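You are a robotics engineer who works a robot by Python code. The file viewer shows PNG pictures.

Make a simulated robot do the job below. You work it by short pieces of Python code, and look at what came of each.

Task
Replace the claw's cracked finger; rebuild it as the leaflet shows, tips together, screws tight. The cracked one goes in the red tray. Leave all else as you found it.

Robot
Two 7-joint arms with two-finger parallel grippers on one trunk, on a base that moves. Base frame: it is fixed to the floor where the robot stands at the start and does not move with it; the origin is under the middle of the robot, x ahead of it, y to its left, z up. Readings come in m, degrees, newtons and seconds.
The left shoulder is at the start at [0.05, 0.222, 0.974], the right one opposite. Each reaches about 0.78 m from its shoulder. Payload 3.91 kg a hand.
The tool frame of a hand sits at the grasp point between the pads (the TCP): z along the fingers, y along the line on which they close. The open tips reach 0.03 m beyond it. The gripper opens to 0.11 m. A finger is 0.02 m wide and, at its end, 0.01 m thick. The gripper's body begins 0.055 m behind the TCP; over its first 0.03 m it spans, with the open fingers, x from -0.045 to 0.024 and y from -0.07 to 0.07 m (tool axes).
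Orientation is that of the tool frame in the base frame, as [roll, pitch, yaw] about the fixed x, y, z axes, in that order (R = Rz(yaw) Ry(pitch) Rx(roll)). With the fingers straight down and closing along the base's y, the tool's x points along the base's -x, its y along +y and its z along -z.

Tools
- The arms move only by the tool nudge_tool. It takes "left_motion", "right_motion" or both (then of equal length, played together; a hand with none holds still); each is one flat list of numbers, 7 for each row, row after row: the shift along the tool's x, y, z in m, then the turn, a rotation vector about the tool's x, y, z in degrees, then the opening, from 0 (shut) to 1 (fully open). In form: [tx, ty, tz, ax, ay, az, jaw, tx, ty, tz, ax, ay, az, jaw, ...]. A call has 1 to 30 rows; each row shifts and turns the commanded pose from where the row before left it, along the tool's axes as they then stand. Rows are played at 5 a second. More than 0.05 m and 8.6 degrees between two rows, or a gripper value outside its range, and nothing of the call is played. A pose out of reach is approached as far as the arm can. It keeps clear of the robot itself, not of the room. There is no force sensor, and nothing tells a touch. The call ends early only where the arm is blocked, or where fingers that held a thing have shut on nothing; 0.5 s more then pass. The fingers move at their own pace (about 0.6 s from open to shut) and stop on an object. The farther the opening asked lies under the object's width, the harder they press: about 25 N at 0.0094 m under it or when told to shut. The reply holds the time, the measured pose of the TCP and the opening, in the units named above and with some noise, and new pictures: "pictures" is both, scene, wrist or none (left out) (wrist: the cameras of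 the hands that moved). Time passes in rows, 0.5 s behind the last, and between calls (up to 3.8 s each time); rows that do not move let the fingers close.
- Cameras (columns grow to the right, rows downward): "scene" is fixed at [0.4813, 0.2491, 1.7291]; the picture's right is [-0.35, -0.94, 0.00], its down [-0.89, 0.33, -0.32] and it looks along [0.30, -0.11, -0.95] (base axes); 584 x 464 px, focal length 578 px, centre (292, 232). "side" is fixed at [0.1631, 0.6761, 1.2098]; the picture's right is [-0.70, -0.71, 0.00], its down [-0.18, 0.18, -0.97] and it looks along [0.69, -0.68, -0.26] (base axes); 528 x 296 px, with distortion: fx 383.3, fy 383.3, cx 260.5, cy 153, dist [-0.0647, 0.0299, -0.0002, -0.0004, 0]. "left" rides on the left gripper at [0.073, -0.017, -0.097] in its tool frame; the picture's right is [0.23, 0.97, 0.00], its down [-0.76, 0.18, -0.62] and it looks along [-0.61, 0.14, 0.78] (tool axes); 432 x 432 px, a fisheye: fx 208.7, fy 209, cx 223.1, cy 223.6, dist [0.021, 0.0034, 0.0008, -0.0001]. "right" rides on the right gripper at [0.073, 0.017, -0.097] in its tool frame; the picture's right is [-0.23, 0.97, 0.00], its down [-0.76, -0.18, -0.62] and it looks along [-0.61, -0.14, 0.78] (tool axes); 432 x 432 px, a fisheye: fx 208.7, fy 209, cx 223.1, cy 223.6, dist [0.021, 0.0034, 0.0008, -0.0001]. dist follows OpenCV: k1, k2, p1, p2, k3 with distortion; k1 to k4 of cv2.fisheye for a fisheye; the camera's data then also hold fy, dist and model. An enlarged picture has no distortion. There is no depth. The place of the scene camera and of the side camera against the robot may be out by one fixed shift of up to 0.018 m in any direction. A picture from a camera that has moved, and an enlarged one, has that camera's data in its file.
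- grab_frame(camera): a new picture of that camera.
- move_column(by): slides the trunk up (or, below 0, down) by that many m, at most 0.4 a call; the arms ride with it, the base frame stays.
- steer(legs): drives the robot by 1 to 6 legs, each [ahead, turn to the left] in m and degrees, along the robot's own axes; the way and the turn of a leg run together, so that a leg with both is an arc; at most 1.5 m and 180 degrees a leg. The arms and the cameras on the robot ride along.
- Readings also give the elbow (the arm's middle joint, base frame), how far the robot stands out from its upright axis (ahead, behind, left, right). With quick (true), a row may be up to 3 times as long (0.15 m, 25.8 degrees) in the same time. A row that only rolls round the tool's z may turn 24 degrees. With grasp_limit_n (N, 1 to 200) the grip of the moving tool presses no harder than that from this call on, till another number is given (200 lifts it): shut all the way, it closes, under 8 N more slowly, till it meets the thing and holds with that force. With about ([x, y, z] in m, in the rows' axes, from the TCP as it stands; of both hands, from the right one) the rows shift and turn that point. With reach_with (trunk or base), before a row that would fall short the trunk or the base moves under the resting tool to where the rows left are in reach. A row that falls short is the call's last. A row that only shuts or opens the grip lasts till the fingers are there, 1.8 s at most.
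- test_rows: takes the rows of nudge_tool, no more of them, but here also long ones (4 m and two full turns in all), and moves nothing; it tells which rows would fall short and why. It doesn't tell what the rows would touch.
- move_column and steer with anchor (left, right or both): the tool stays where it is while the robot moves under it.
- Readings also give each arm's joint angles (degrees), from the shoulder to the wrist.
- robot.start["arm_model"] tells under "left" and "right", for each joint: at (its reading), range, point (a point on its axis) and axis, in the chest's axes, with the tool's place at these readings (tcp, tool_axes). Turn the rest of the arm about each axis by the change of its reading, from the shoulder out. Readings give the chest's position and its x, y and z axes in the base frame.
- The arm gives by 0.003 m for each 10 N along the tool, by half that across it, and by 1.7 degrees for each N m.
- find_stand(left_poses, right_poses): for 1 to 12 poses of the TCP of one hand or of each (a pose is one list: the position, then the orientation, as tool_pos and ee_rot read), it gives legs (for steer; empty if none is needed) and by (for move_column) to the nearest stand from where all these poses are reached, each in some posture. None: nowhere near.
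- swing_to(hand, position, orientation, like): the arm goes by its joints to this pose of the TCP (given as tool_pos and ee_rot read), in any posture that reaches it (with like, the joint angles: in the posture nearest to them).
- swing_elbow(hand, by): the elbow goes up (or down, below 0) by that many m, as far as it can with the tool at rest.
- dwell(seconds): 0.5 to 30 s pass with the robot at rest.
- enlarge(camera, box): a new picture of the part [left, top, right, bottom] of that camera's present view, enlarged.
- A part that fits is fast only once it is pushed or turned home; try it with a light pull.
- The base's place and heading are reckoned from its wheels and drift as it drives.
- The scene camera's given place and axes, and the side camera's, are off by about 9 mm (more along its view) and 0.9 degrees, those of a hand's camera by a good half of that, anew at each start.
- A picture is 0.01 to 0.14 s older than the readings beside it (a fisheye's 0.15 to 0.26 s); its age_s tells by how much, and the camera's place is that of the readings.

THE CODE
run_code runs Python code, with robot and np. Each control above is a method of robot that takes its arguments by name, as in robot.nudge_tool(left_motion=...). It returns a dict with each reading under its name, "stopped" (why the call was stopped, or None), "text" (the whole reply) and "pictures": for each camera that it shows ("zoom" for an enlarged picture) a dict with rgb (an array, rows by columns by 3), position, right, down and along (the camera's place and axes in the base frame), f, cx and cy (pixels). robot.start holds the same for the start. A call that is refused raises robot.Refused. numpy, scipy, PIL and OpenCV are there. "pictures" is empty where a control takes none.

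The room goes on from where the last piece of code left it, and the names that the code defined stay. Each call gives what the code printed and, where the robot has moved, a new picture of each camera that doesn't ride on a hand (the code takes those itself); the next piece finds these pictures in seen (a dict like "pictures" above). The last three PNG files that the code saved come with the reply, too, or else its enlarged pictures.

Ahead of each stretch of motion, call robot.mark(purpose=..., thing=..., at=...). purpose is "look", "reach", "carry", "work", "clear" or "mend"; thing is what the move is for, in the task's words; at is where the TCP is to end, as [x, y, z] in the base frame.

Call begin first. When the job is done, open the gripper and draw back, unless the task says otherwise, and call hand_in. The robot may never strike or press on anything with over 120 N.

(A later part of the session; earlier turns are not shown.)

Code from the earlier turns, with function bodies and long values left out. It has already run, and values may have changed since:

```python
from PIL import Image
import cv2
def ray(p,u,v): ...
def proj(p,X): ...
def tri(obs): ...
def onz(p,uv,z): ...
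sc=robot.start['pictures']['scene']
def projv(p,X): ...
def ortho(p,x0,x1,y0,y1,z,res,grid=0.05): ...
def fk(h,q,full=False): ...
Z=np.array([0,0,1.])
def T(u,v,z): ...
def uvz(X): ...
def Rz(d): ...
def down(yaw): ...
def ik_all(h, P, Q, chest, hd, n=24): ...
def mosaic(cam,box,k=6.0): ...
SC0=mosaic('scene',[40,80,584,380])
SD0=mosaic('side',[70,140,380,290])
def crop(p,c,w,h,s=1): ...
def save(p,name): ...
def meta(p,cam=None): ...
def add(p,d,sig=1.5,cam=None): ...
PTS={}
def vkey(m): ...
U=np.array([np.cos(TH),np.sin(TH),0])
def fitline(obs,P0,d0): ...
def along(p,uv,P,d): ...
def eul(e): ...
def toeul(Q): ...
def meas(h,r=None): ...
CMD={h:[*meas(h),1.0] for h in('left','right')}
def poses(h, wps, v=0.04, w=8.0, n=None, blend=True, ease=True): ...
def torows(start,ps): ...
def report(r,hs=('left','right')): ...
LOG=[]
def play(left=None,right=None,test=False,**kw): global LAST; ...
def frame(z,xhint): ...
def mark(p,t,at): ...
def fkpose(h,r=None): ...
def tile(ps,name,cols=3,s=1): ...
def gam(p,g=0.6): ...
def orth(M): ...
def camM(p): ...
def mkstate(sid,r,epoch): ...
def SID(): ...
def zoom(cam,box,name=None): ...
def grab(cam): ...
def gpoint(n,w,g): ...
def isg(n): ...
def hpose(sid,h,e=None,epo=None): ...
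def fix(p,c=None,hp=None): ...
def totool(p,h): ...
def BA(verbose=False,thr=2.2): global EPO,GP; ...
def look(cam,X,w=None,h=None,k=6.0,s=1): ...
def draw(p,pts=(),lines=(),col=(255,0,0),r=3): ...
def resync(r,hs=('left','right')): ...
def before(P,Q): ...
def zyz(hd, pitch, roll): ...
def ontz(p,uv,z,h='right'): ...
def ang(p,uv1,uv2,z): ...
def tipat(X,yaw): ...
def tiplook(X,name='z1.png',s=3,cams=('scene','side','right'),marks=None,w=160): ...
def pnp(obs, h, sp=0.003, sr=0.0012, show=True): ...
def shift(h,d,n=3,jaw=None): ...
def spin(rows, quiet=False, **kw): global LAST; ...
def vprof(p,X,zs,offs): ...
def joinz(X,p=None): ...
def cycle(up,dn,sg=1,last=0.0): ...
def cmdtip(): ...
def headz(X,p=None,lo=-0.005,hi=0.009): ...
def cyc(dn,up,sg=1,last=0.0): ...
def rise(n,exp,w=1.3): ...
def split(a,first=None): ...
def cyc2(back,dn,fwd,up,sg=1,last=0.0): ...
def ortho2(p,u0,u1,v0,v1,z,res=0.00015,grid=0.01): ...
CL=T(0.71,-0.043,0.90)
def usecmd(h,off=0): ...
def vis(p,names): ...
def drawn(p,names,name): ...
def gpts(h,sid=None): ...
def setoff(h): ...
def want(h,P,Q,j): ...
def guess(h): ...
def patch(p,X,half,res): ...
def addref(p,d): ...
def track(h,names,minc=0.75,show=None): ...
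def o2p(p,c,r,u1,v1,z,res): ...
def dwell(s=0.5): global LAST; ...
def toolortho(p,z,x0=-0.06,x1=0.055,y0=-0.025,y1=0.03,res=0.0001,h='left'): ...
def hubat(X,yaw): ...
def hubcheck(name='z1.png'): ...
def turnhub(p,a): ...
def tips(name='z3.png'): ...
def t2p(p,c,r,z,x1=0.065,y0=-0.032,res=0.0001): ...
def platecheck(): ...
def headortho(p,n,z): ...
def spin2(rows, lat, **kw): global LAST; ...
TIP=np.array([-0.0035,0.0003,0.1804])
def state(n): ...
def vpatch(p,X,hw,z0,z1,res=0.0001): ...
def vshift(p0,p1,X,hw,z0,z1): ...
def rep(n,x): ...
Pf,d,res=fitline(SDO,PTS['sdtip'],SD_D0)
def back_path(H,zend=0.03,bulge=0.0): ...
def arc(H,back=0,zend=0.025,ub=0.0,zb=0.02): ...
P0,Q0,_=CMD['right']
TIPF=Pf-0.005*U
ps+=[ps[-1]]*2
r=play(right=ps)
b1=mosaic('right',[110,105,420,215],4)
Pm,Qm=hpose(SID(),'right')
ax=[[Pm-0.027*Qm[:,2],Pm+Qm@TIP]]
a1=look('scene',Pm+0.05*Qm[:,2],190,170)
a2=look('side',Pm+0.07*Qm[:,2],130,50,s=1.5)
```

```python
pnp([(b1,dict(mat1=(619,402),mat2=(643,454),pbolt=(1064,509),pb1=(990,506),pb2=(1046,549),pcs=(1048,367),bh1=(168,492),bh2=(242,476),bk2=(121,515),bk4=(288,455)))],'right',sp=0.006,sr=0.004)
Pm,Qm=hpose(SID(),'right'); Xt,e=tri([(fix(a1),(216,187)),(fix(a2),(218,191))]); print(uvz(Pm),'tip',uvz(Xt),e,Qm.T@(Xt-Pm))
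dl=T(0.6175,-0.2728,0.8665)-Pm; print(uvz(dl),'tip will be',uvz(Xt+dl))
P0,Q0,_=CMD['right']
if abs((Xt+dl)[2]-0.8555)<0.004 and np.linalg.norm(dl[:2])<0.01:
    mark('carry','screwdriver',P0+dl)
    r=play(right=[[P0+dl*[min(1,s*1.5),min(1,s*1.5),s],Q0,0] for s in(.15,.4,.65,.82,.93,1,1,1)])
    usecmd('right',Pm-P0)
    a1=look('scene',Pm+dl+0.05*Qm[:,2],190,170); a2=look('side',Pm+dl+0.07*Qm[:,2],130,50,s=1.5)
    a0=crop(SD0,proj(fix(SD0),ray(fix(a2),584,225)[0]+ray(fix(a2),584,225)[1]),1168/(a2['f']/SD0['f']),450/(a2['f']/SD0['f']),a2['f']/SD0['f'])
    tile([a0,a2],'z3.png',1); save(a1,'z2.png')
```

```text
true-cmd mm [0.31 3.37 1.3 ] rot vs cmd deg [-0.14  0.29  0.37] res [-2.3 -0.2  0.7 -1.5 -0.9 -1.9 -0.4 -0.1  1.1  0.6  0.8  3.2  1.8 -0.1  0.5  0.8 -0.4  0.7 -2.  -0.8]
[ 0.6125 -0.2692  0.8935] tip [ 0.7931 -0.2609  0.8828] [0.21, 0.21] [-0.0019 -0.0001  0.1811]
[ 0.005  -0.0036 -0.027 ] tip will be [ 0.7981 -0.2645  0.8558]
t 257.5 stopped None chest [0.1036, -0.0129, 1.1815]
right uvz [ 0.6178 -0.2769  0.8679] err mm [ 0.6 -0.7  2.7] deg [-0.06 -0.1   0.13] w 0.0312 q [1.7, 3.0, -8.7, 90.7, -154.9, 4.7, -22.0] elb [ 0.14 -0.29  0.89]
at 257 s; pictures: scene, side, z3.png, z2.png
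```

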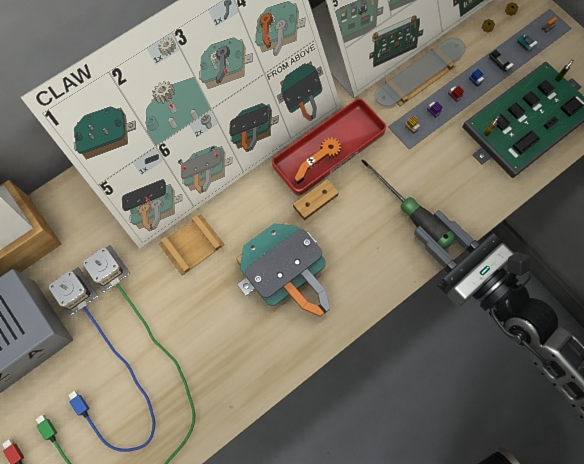

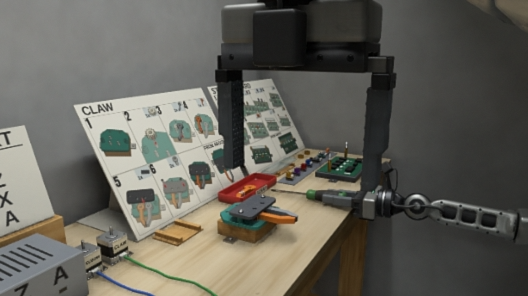

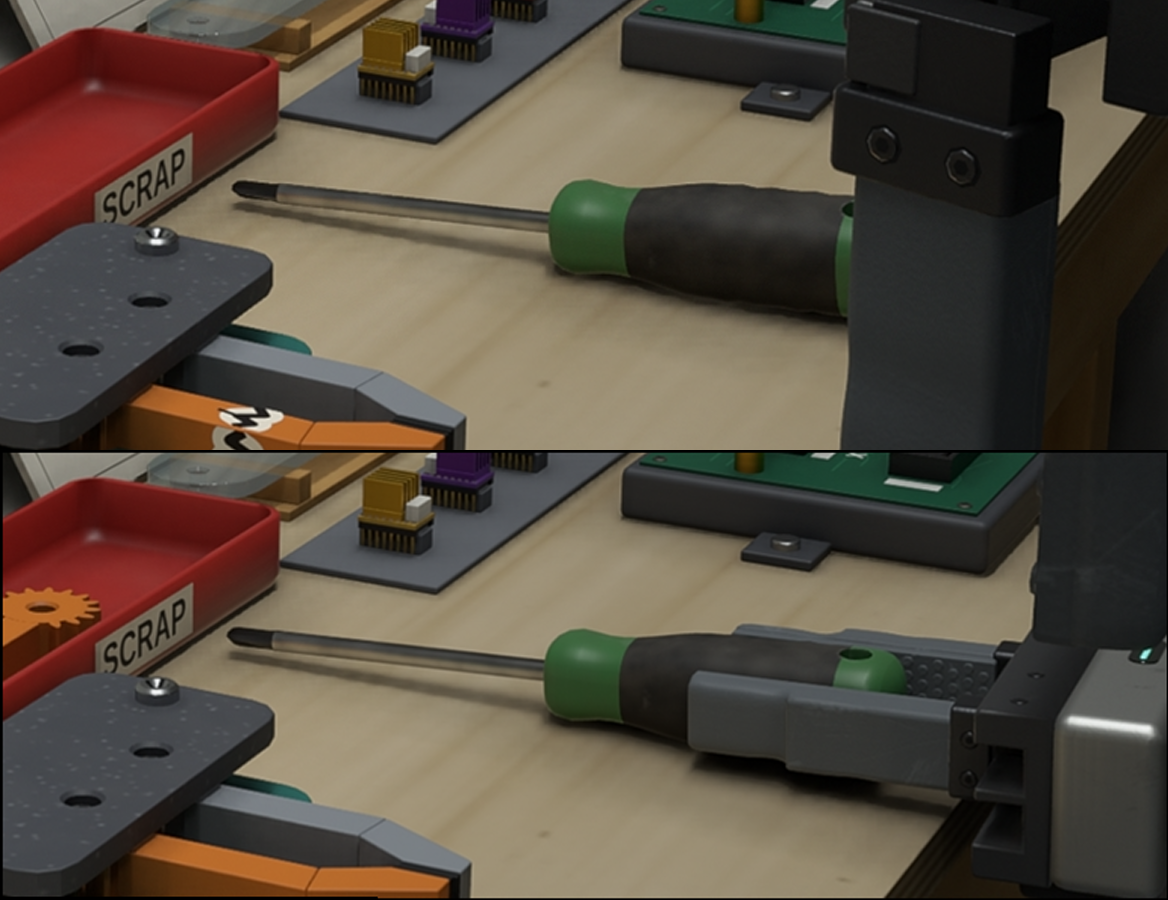

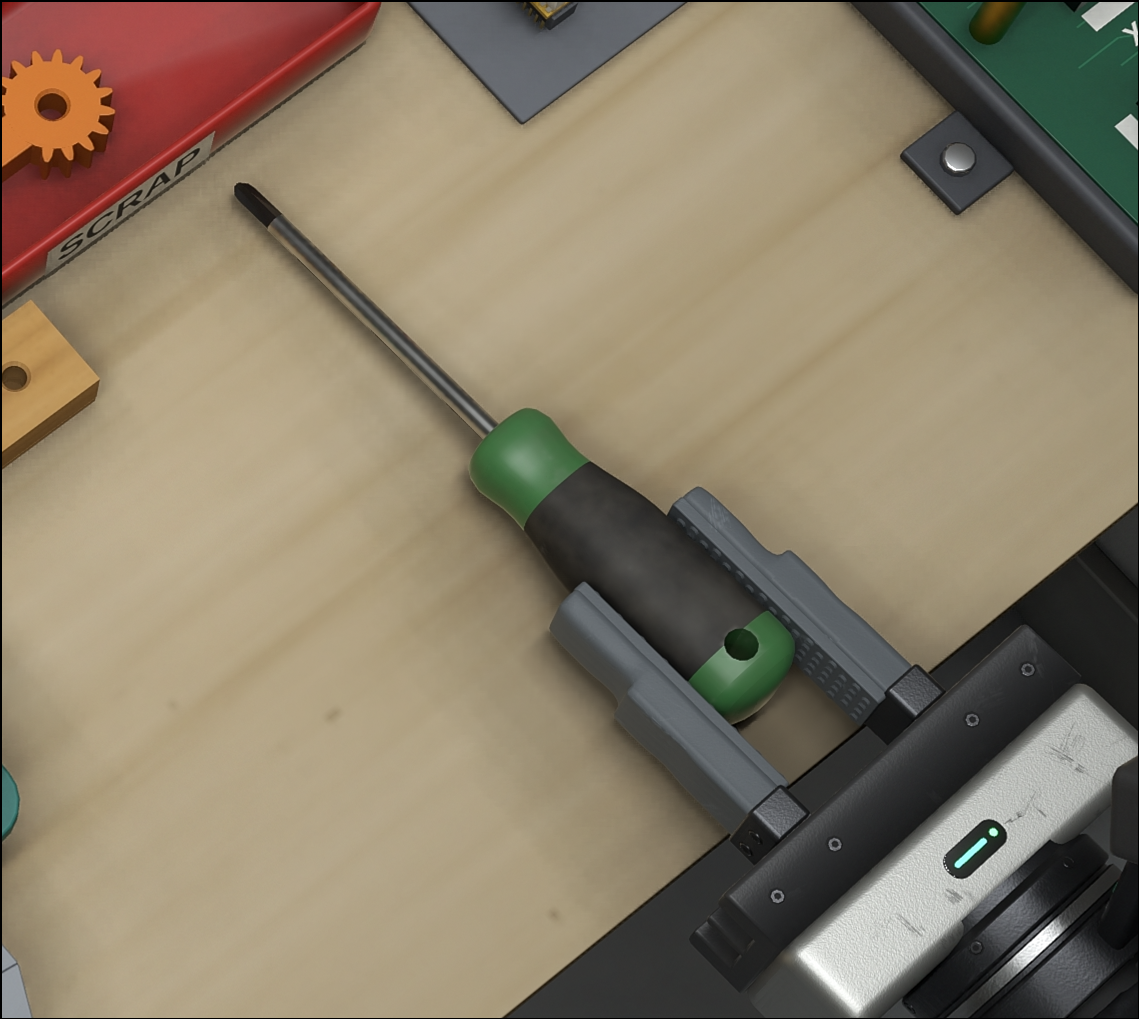

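```python
P0,Q0,_=CMD['right']; END=P0-0.12*Q0[:,2]+0.05*Z
ps=[[P0+0.0005*Z,Q0,0.34],[P0+0.001*Z,Q0,0.5]]
sv=CMD['right']; CMD['right']=ps[-1]; ps+=poses('right',[(END,Q0,1.0)],v=0.022); CMD['right']=sv
t=robot.test_rows(right_motion=torows(CMD['right'],ps))['text']; print(t)
if 'every row' in t:
    mark('clear','screwdriver',END)
    r=play(right=ps)
    SC1=mosaic('scene',[40,80,584,380]); f=grab('scene')
    df=np.abs(cv2.GaussianBlur(f['rgb'].astype(np.float32),(0,0),1)-cv2.GaussianBlur(sc['rgb'].astype(np.float32),(0,0),1)).max(2)
    Image.fromarray(np.clip(df*4,0,255).astype(np.uint8)).resize((1168,928)).save('z1.png')
    tile([dict(rgb=np.array(ortho2(q,.58,.91,-.35,.14,0.88,0.0004,0))) for q in(SC0,SC1)],'z2.png',1)
    p=look('side',CL-0.01*Z,s=2.2); save(gam(p,.8),'z3.png')
    print([vshift(SD0,p,PTS[n],0.0058,-0.0062,0.002) for n in 'AB'])
```

```text
every row is in reach
t 260.4 stopped None chest [0.104, -0.0129, 1.1816]
right uvz [ 0.4969 -0.2807  0.9192] err mm [-0.5  0.1 -1.2] deg [-0.04  0.2  -0.07] w 0.11 q [-22.0, -0.6, -1.6, 121.8, -143.8, 15.7, -36.8] elb [ 0.02 -0.25  0.9 ]
['up 0.016 right 0.05 ncc 0.99', 'up -0.035 right 0.10 ncc 0.99']
at 260 s; pictures: scene, side, z1.png, z2.png, z3.png
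```

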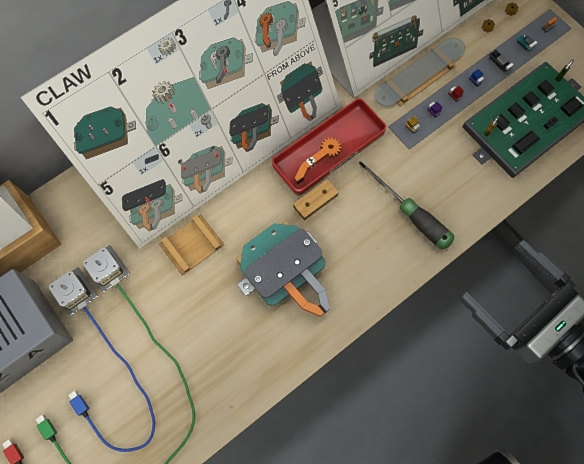

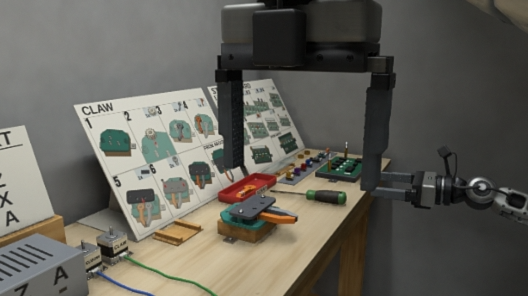

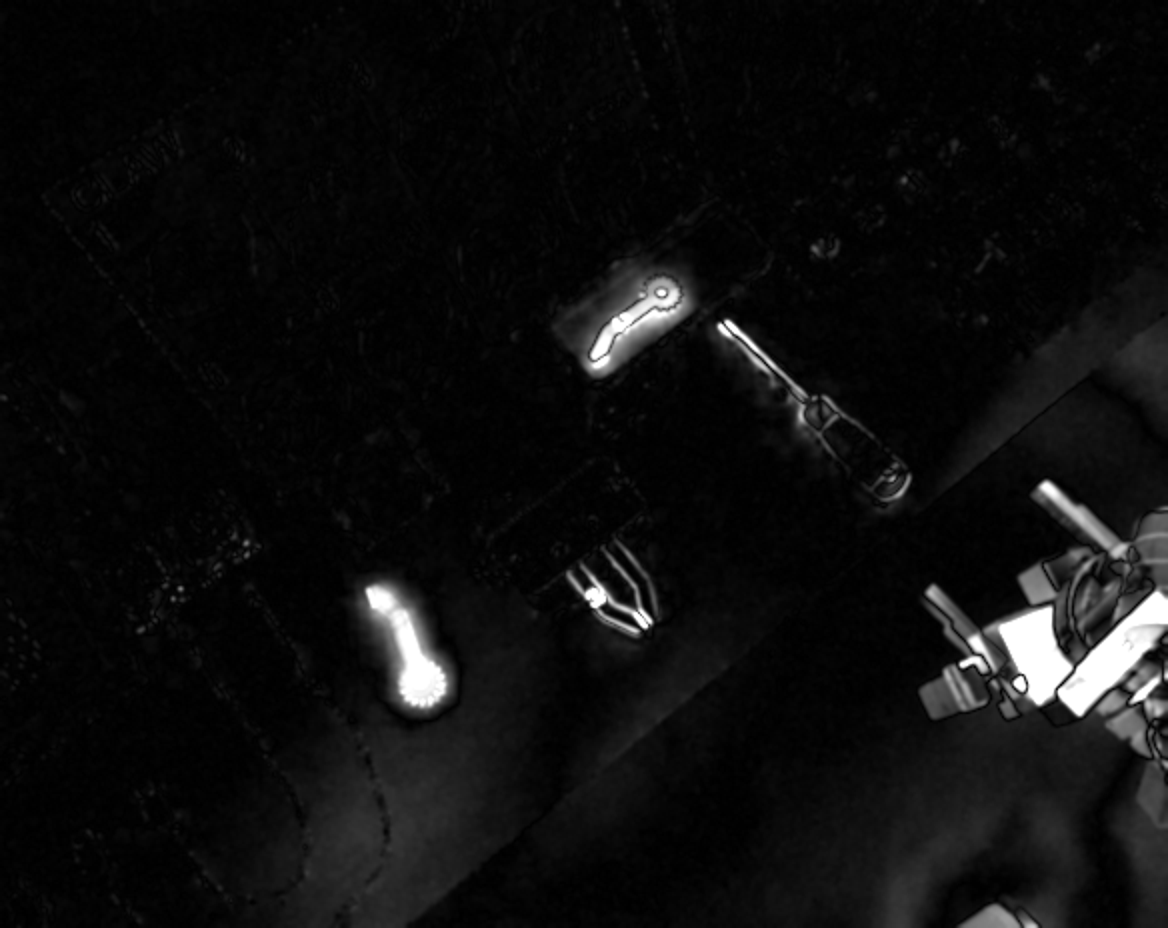

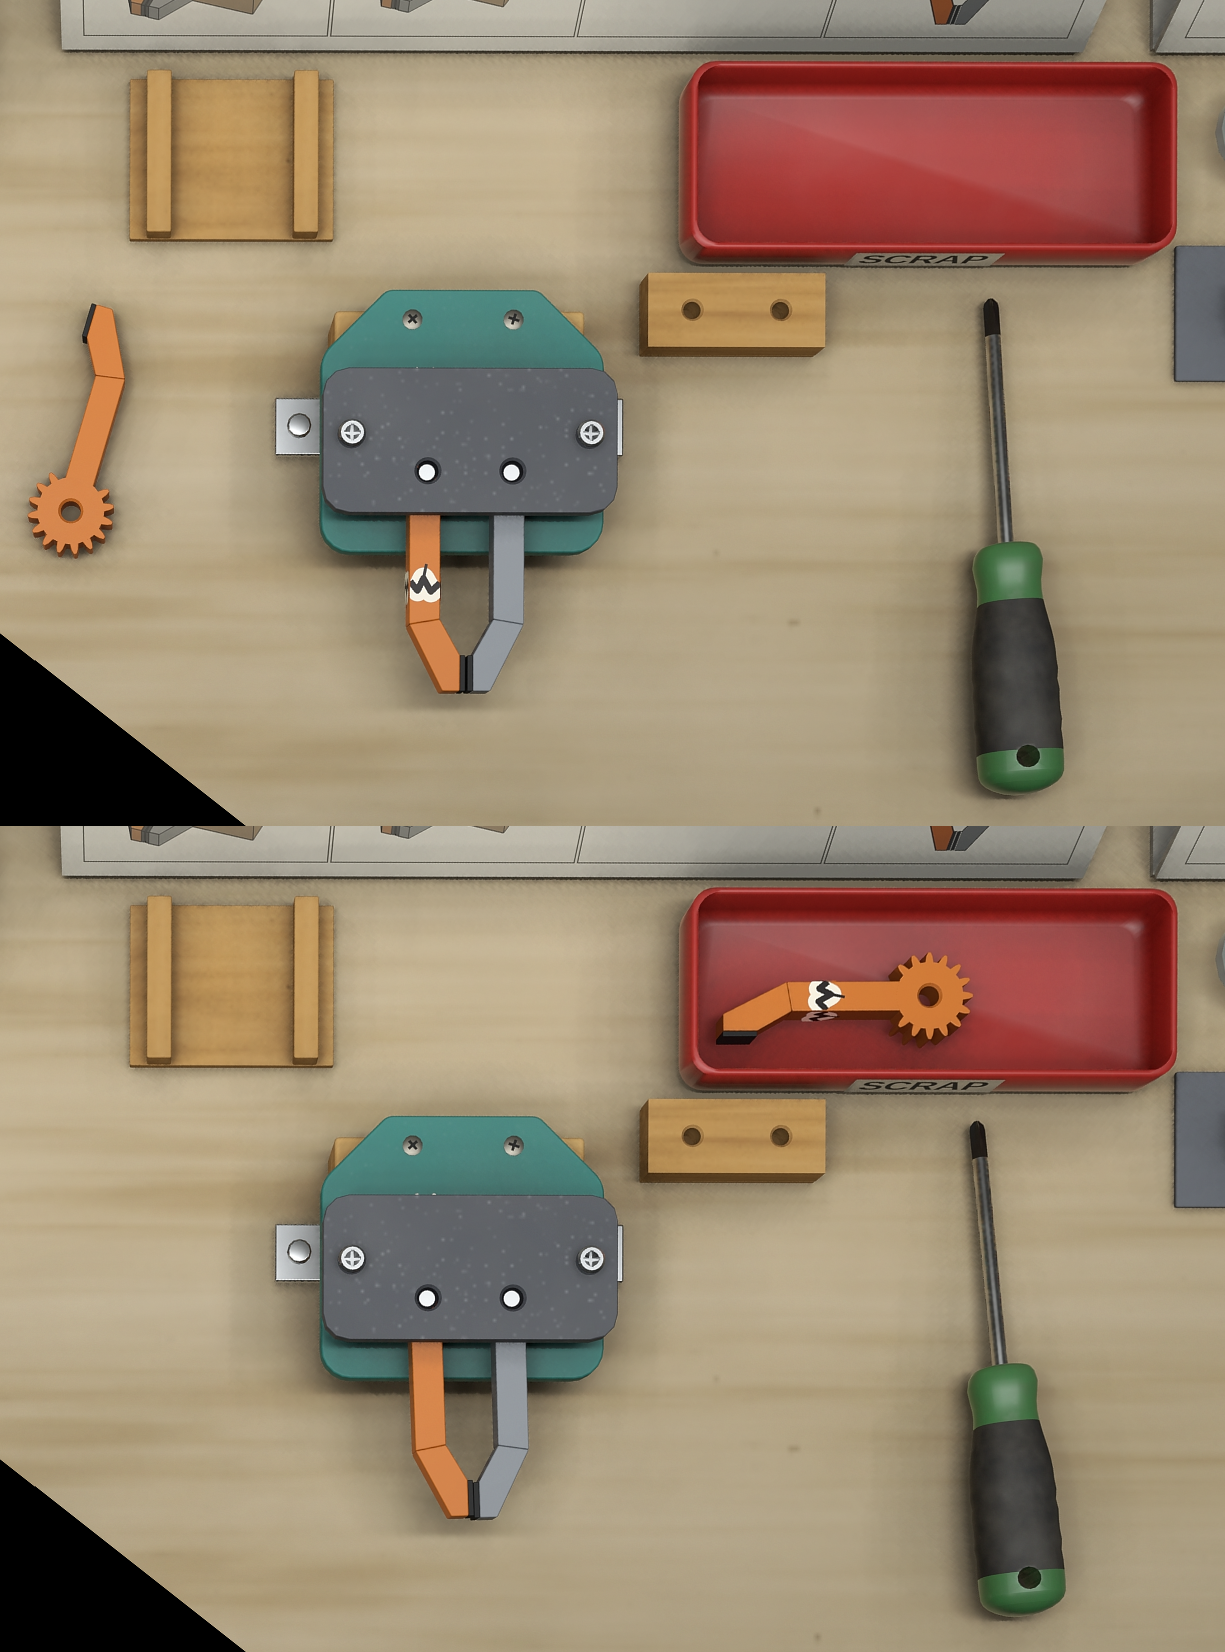

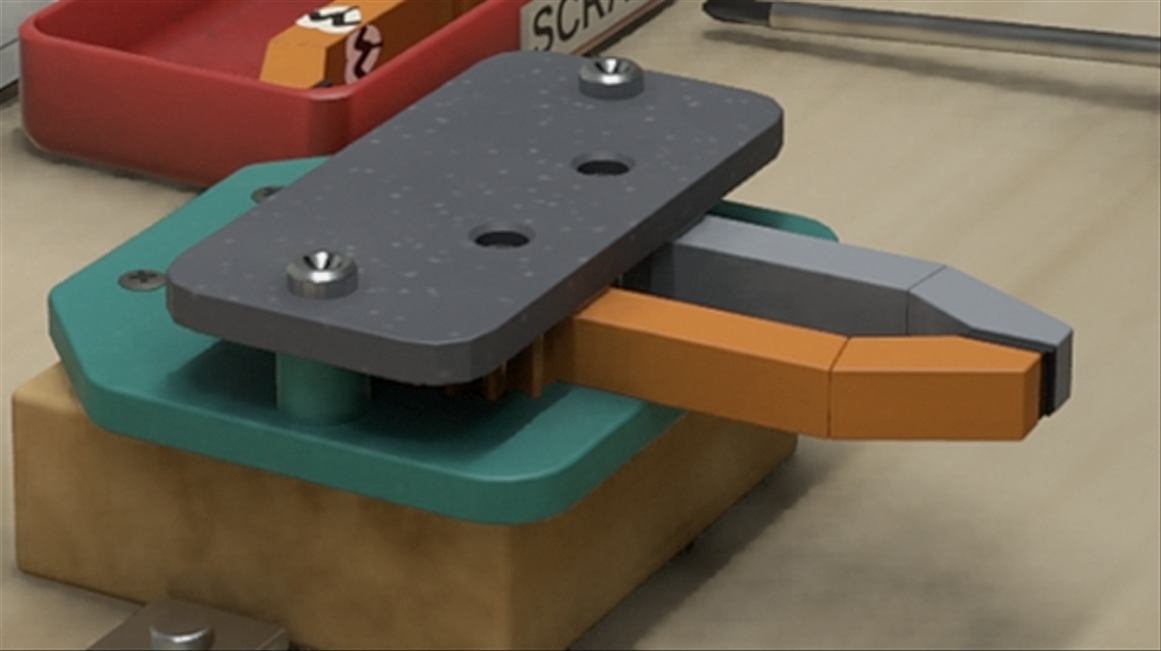

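Request:
hand_in()

```text
Handed in.
```

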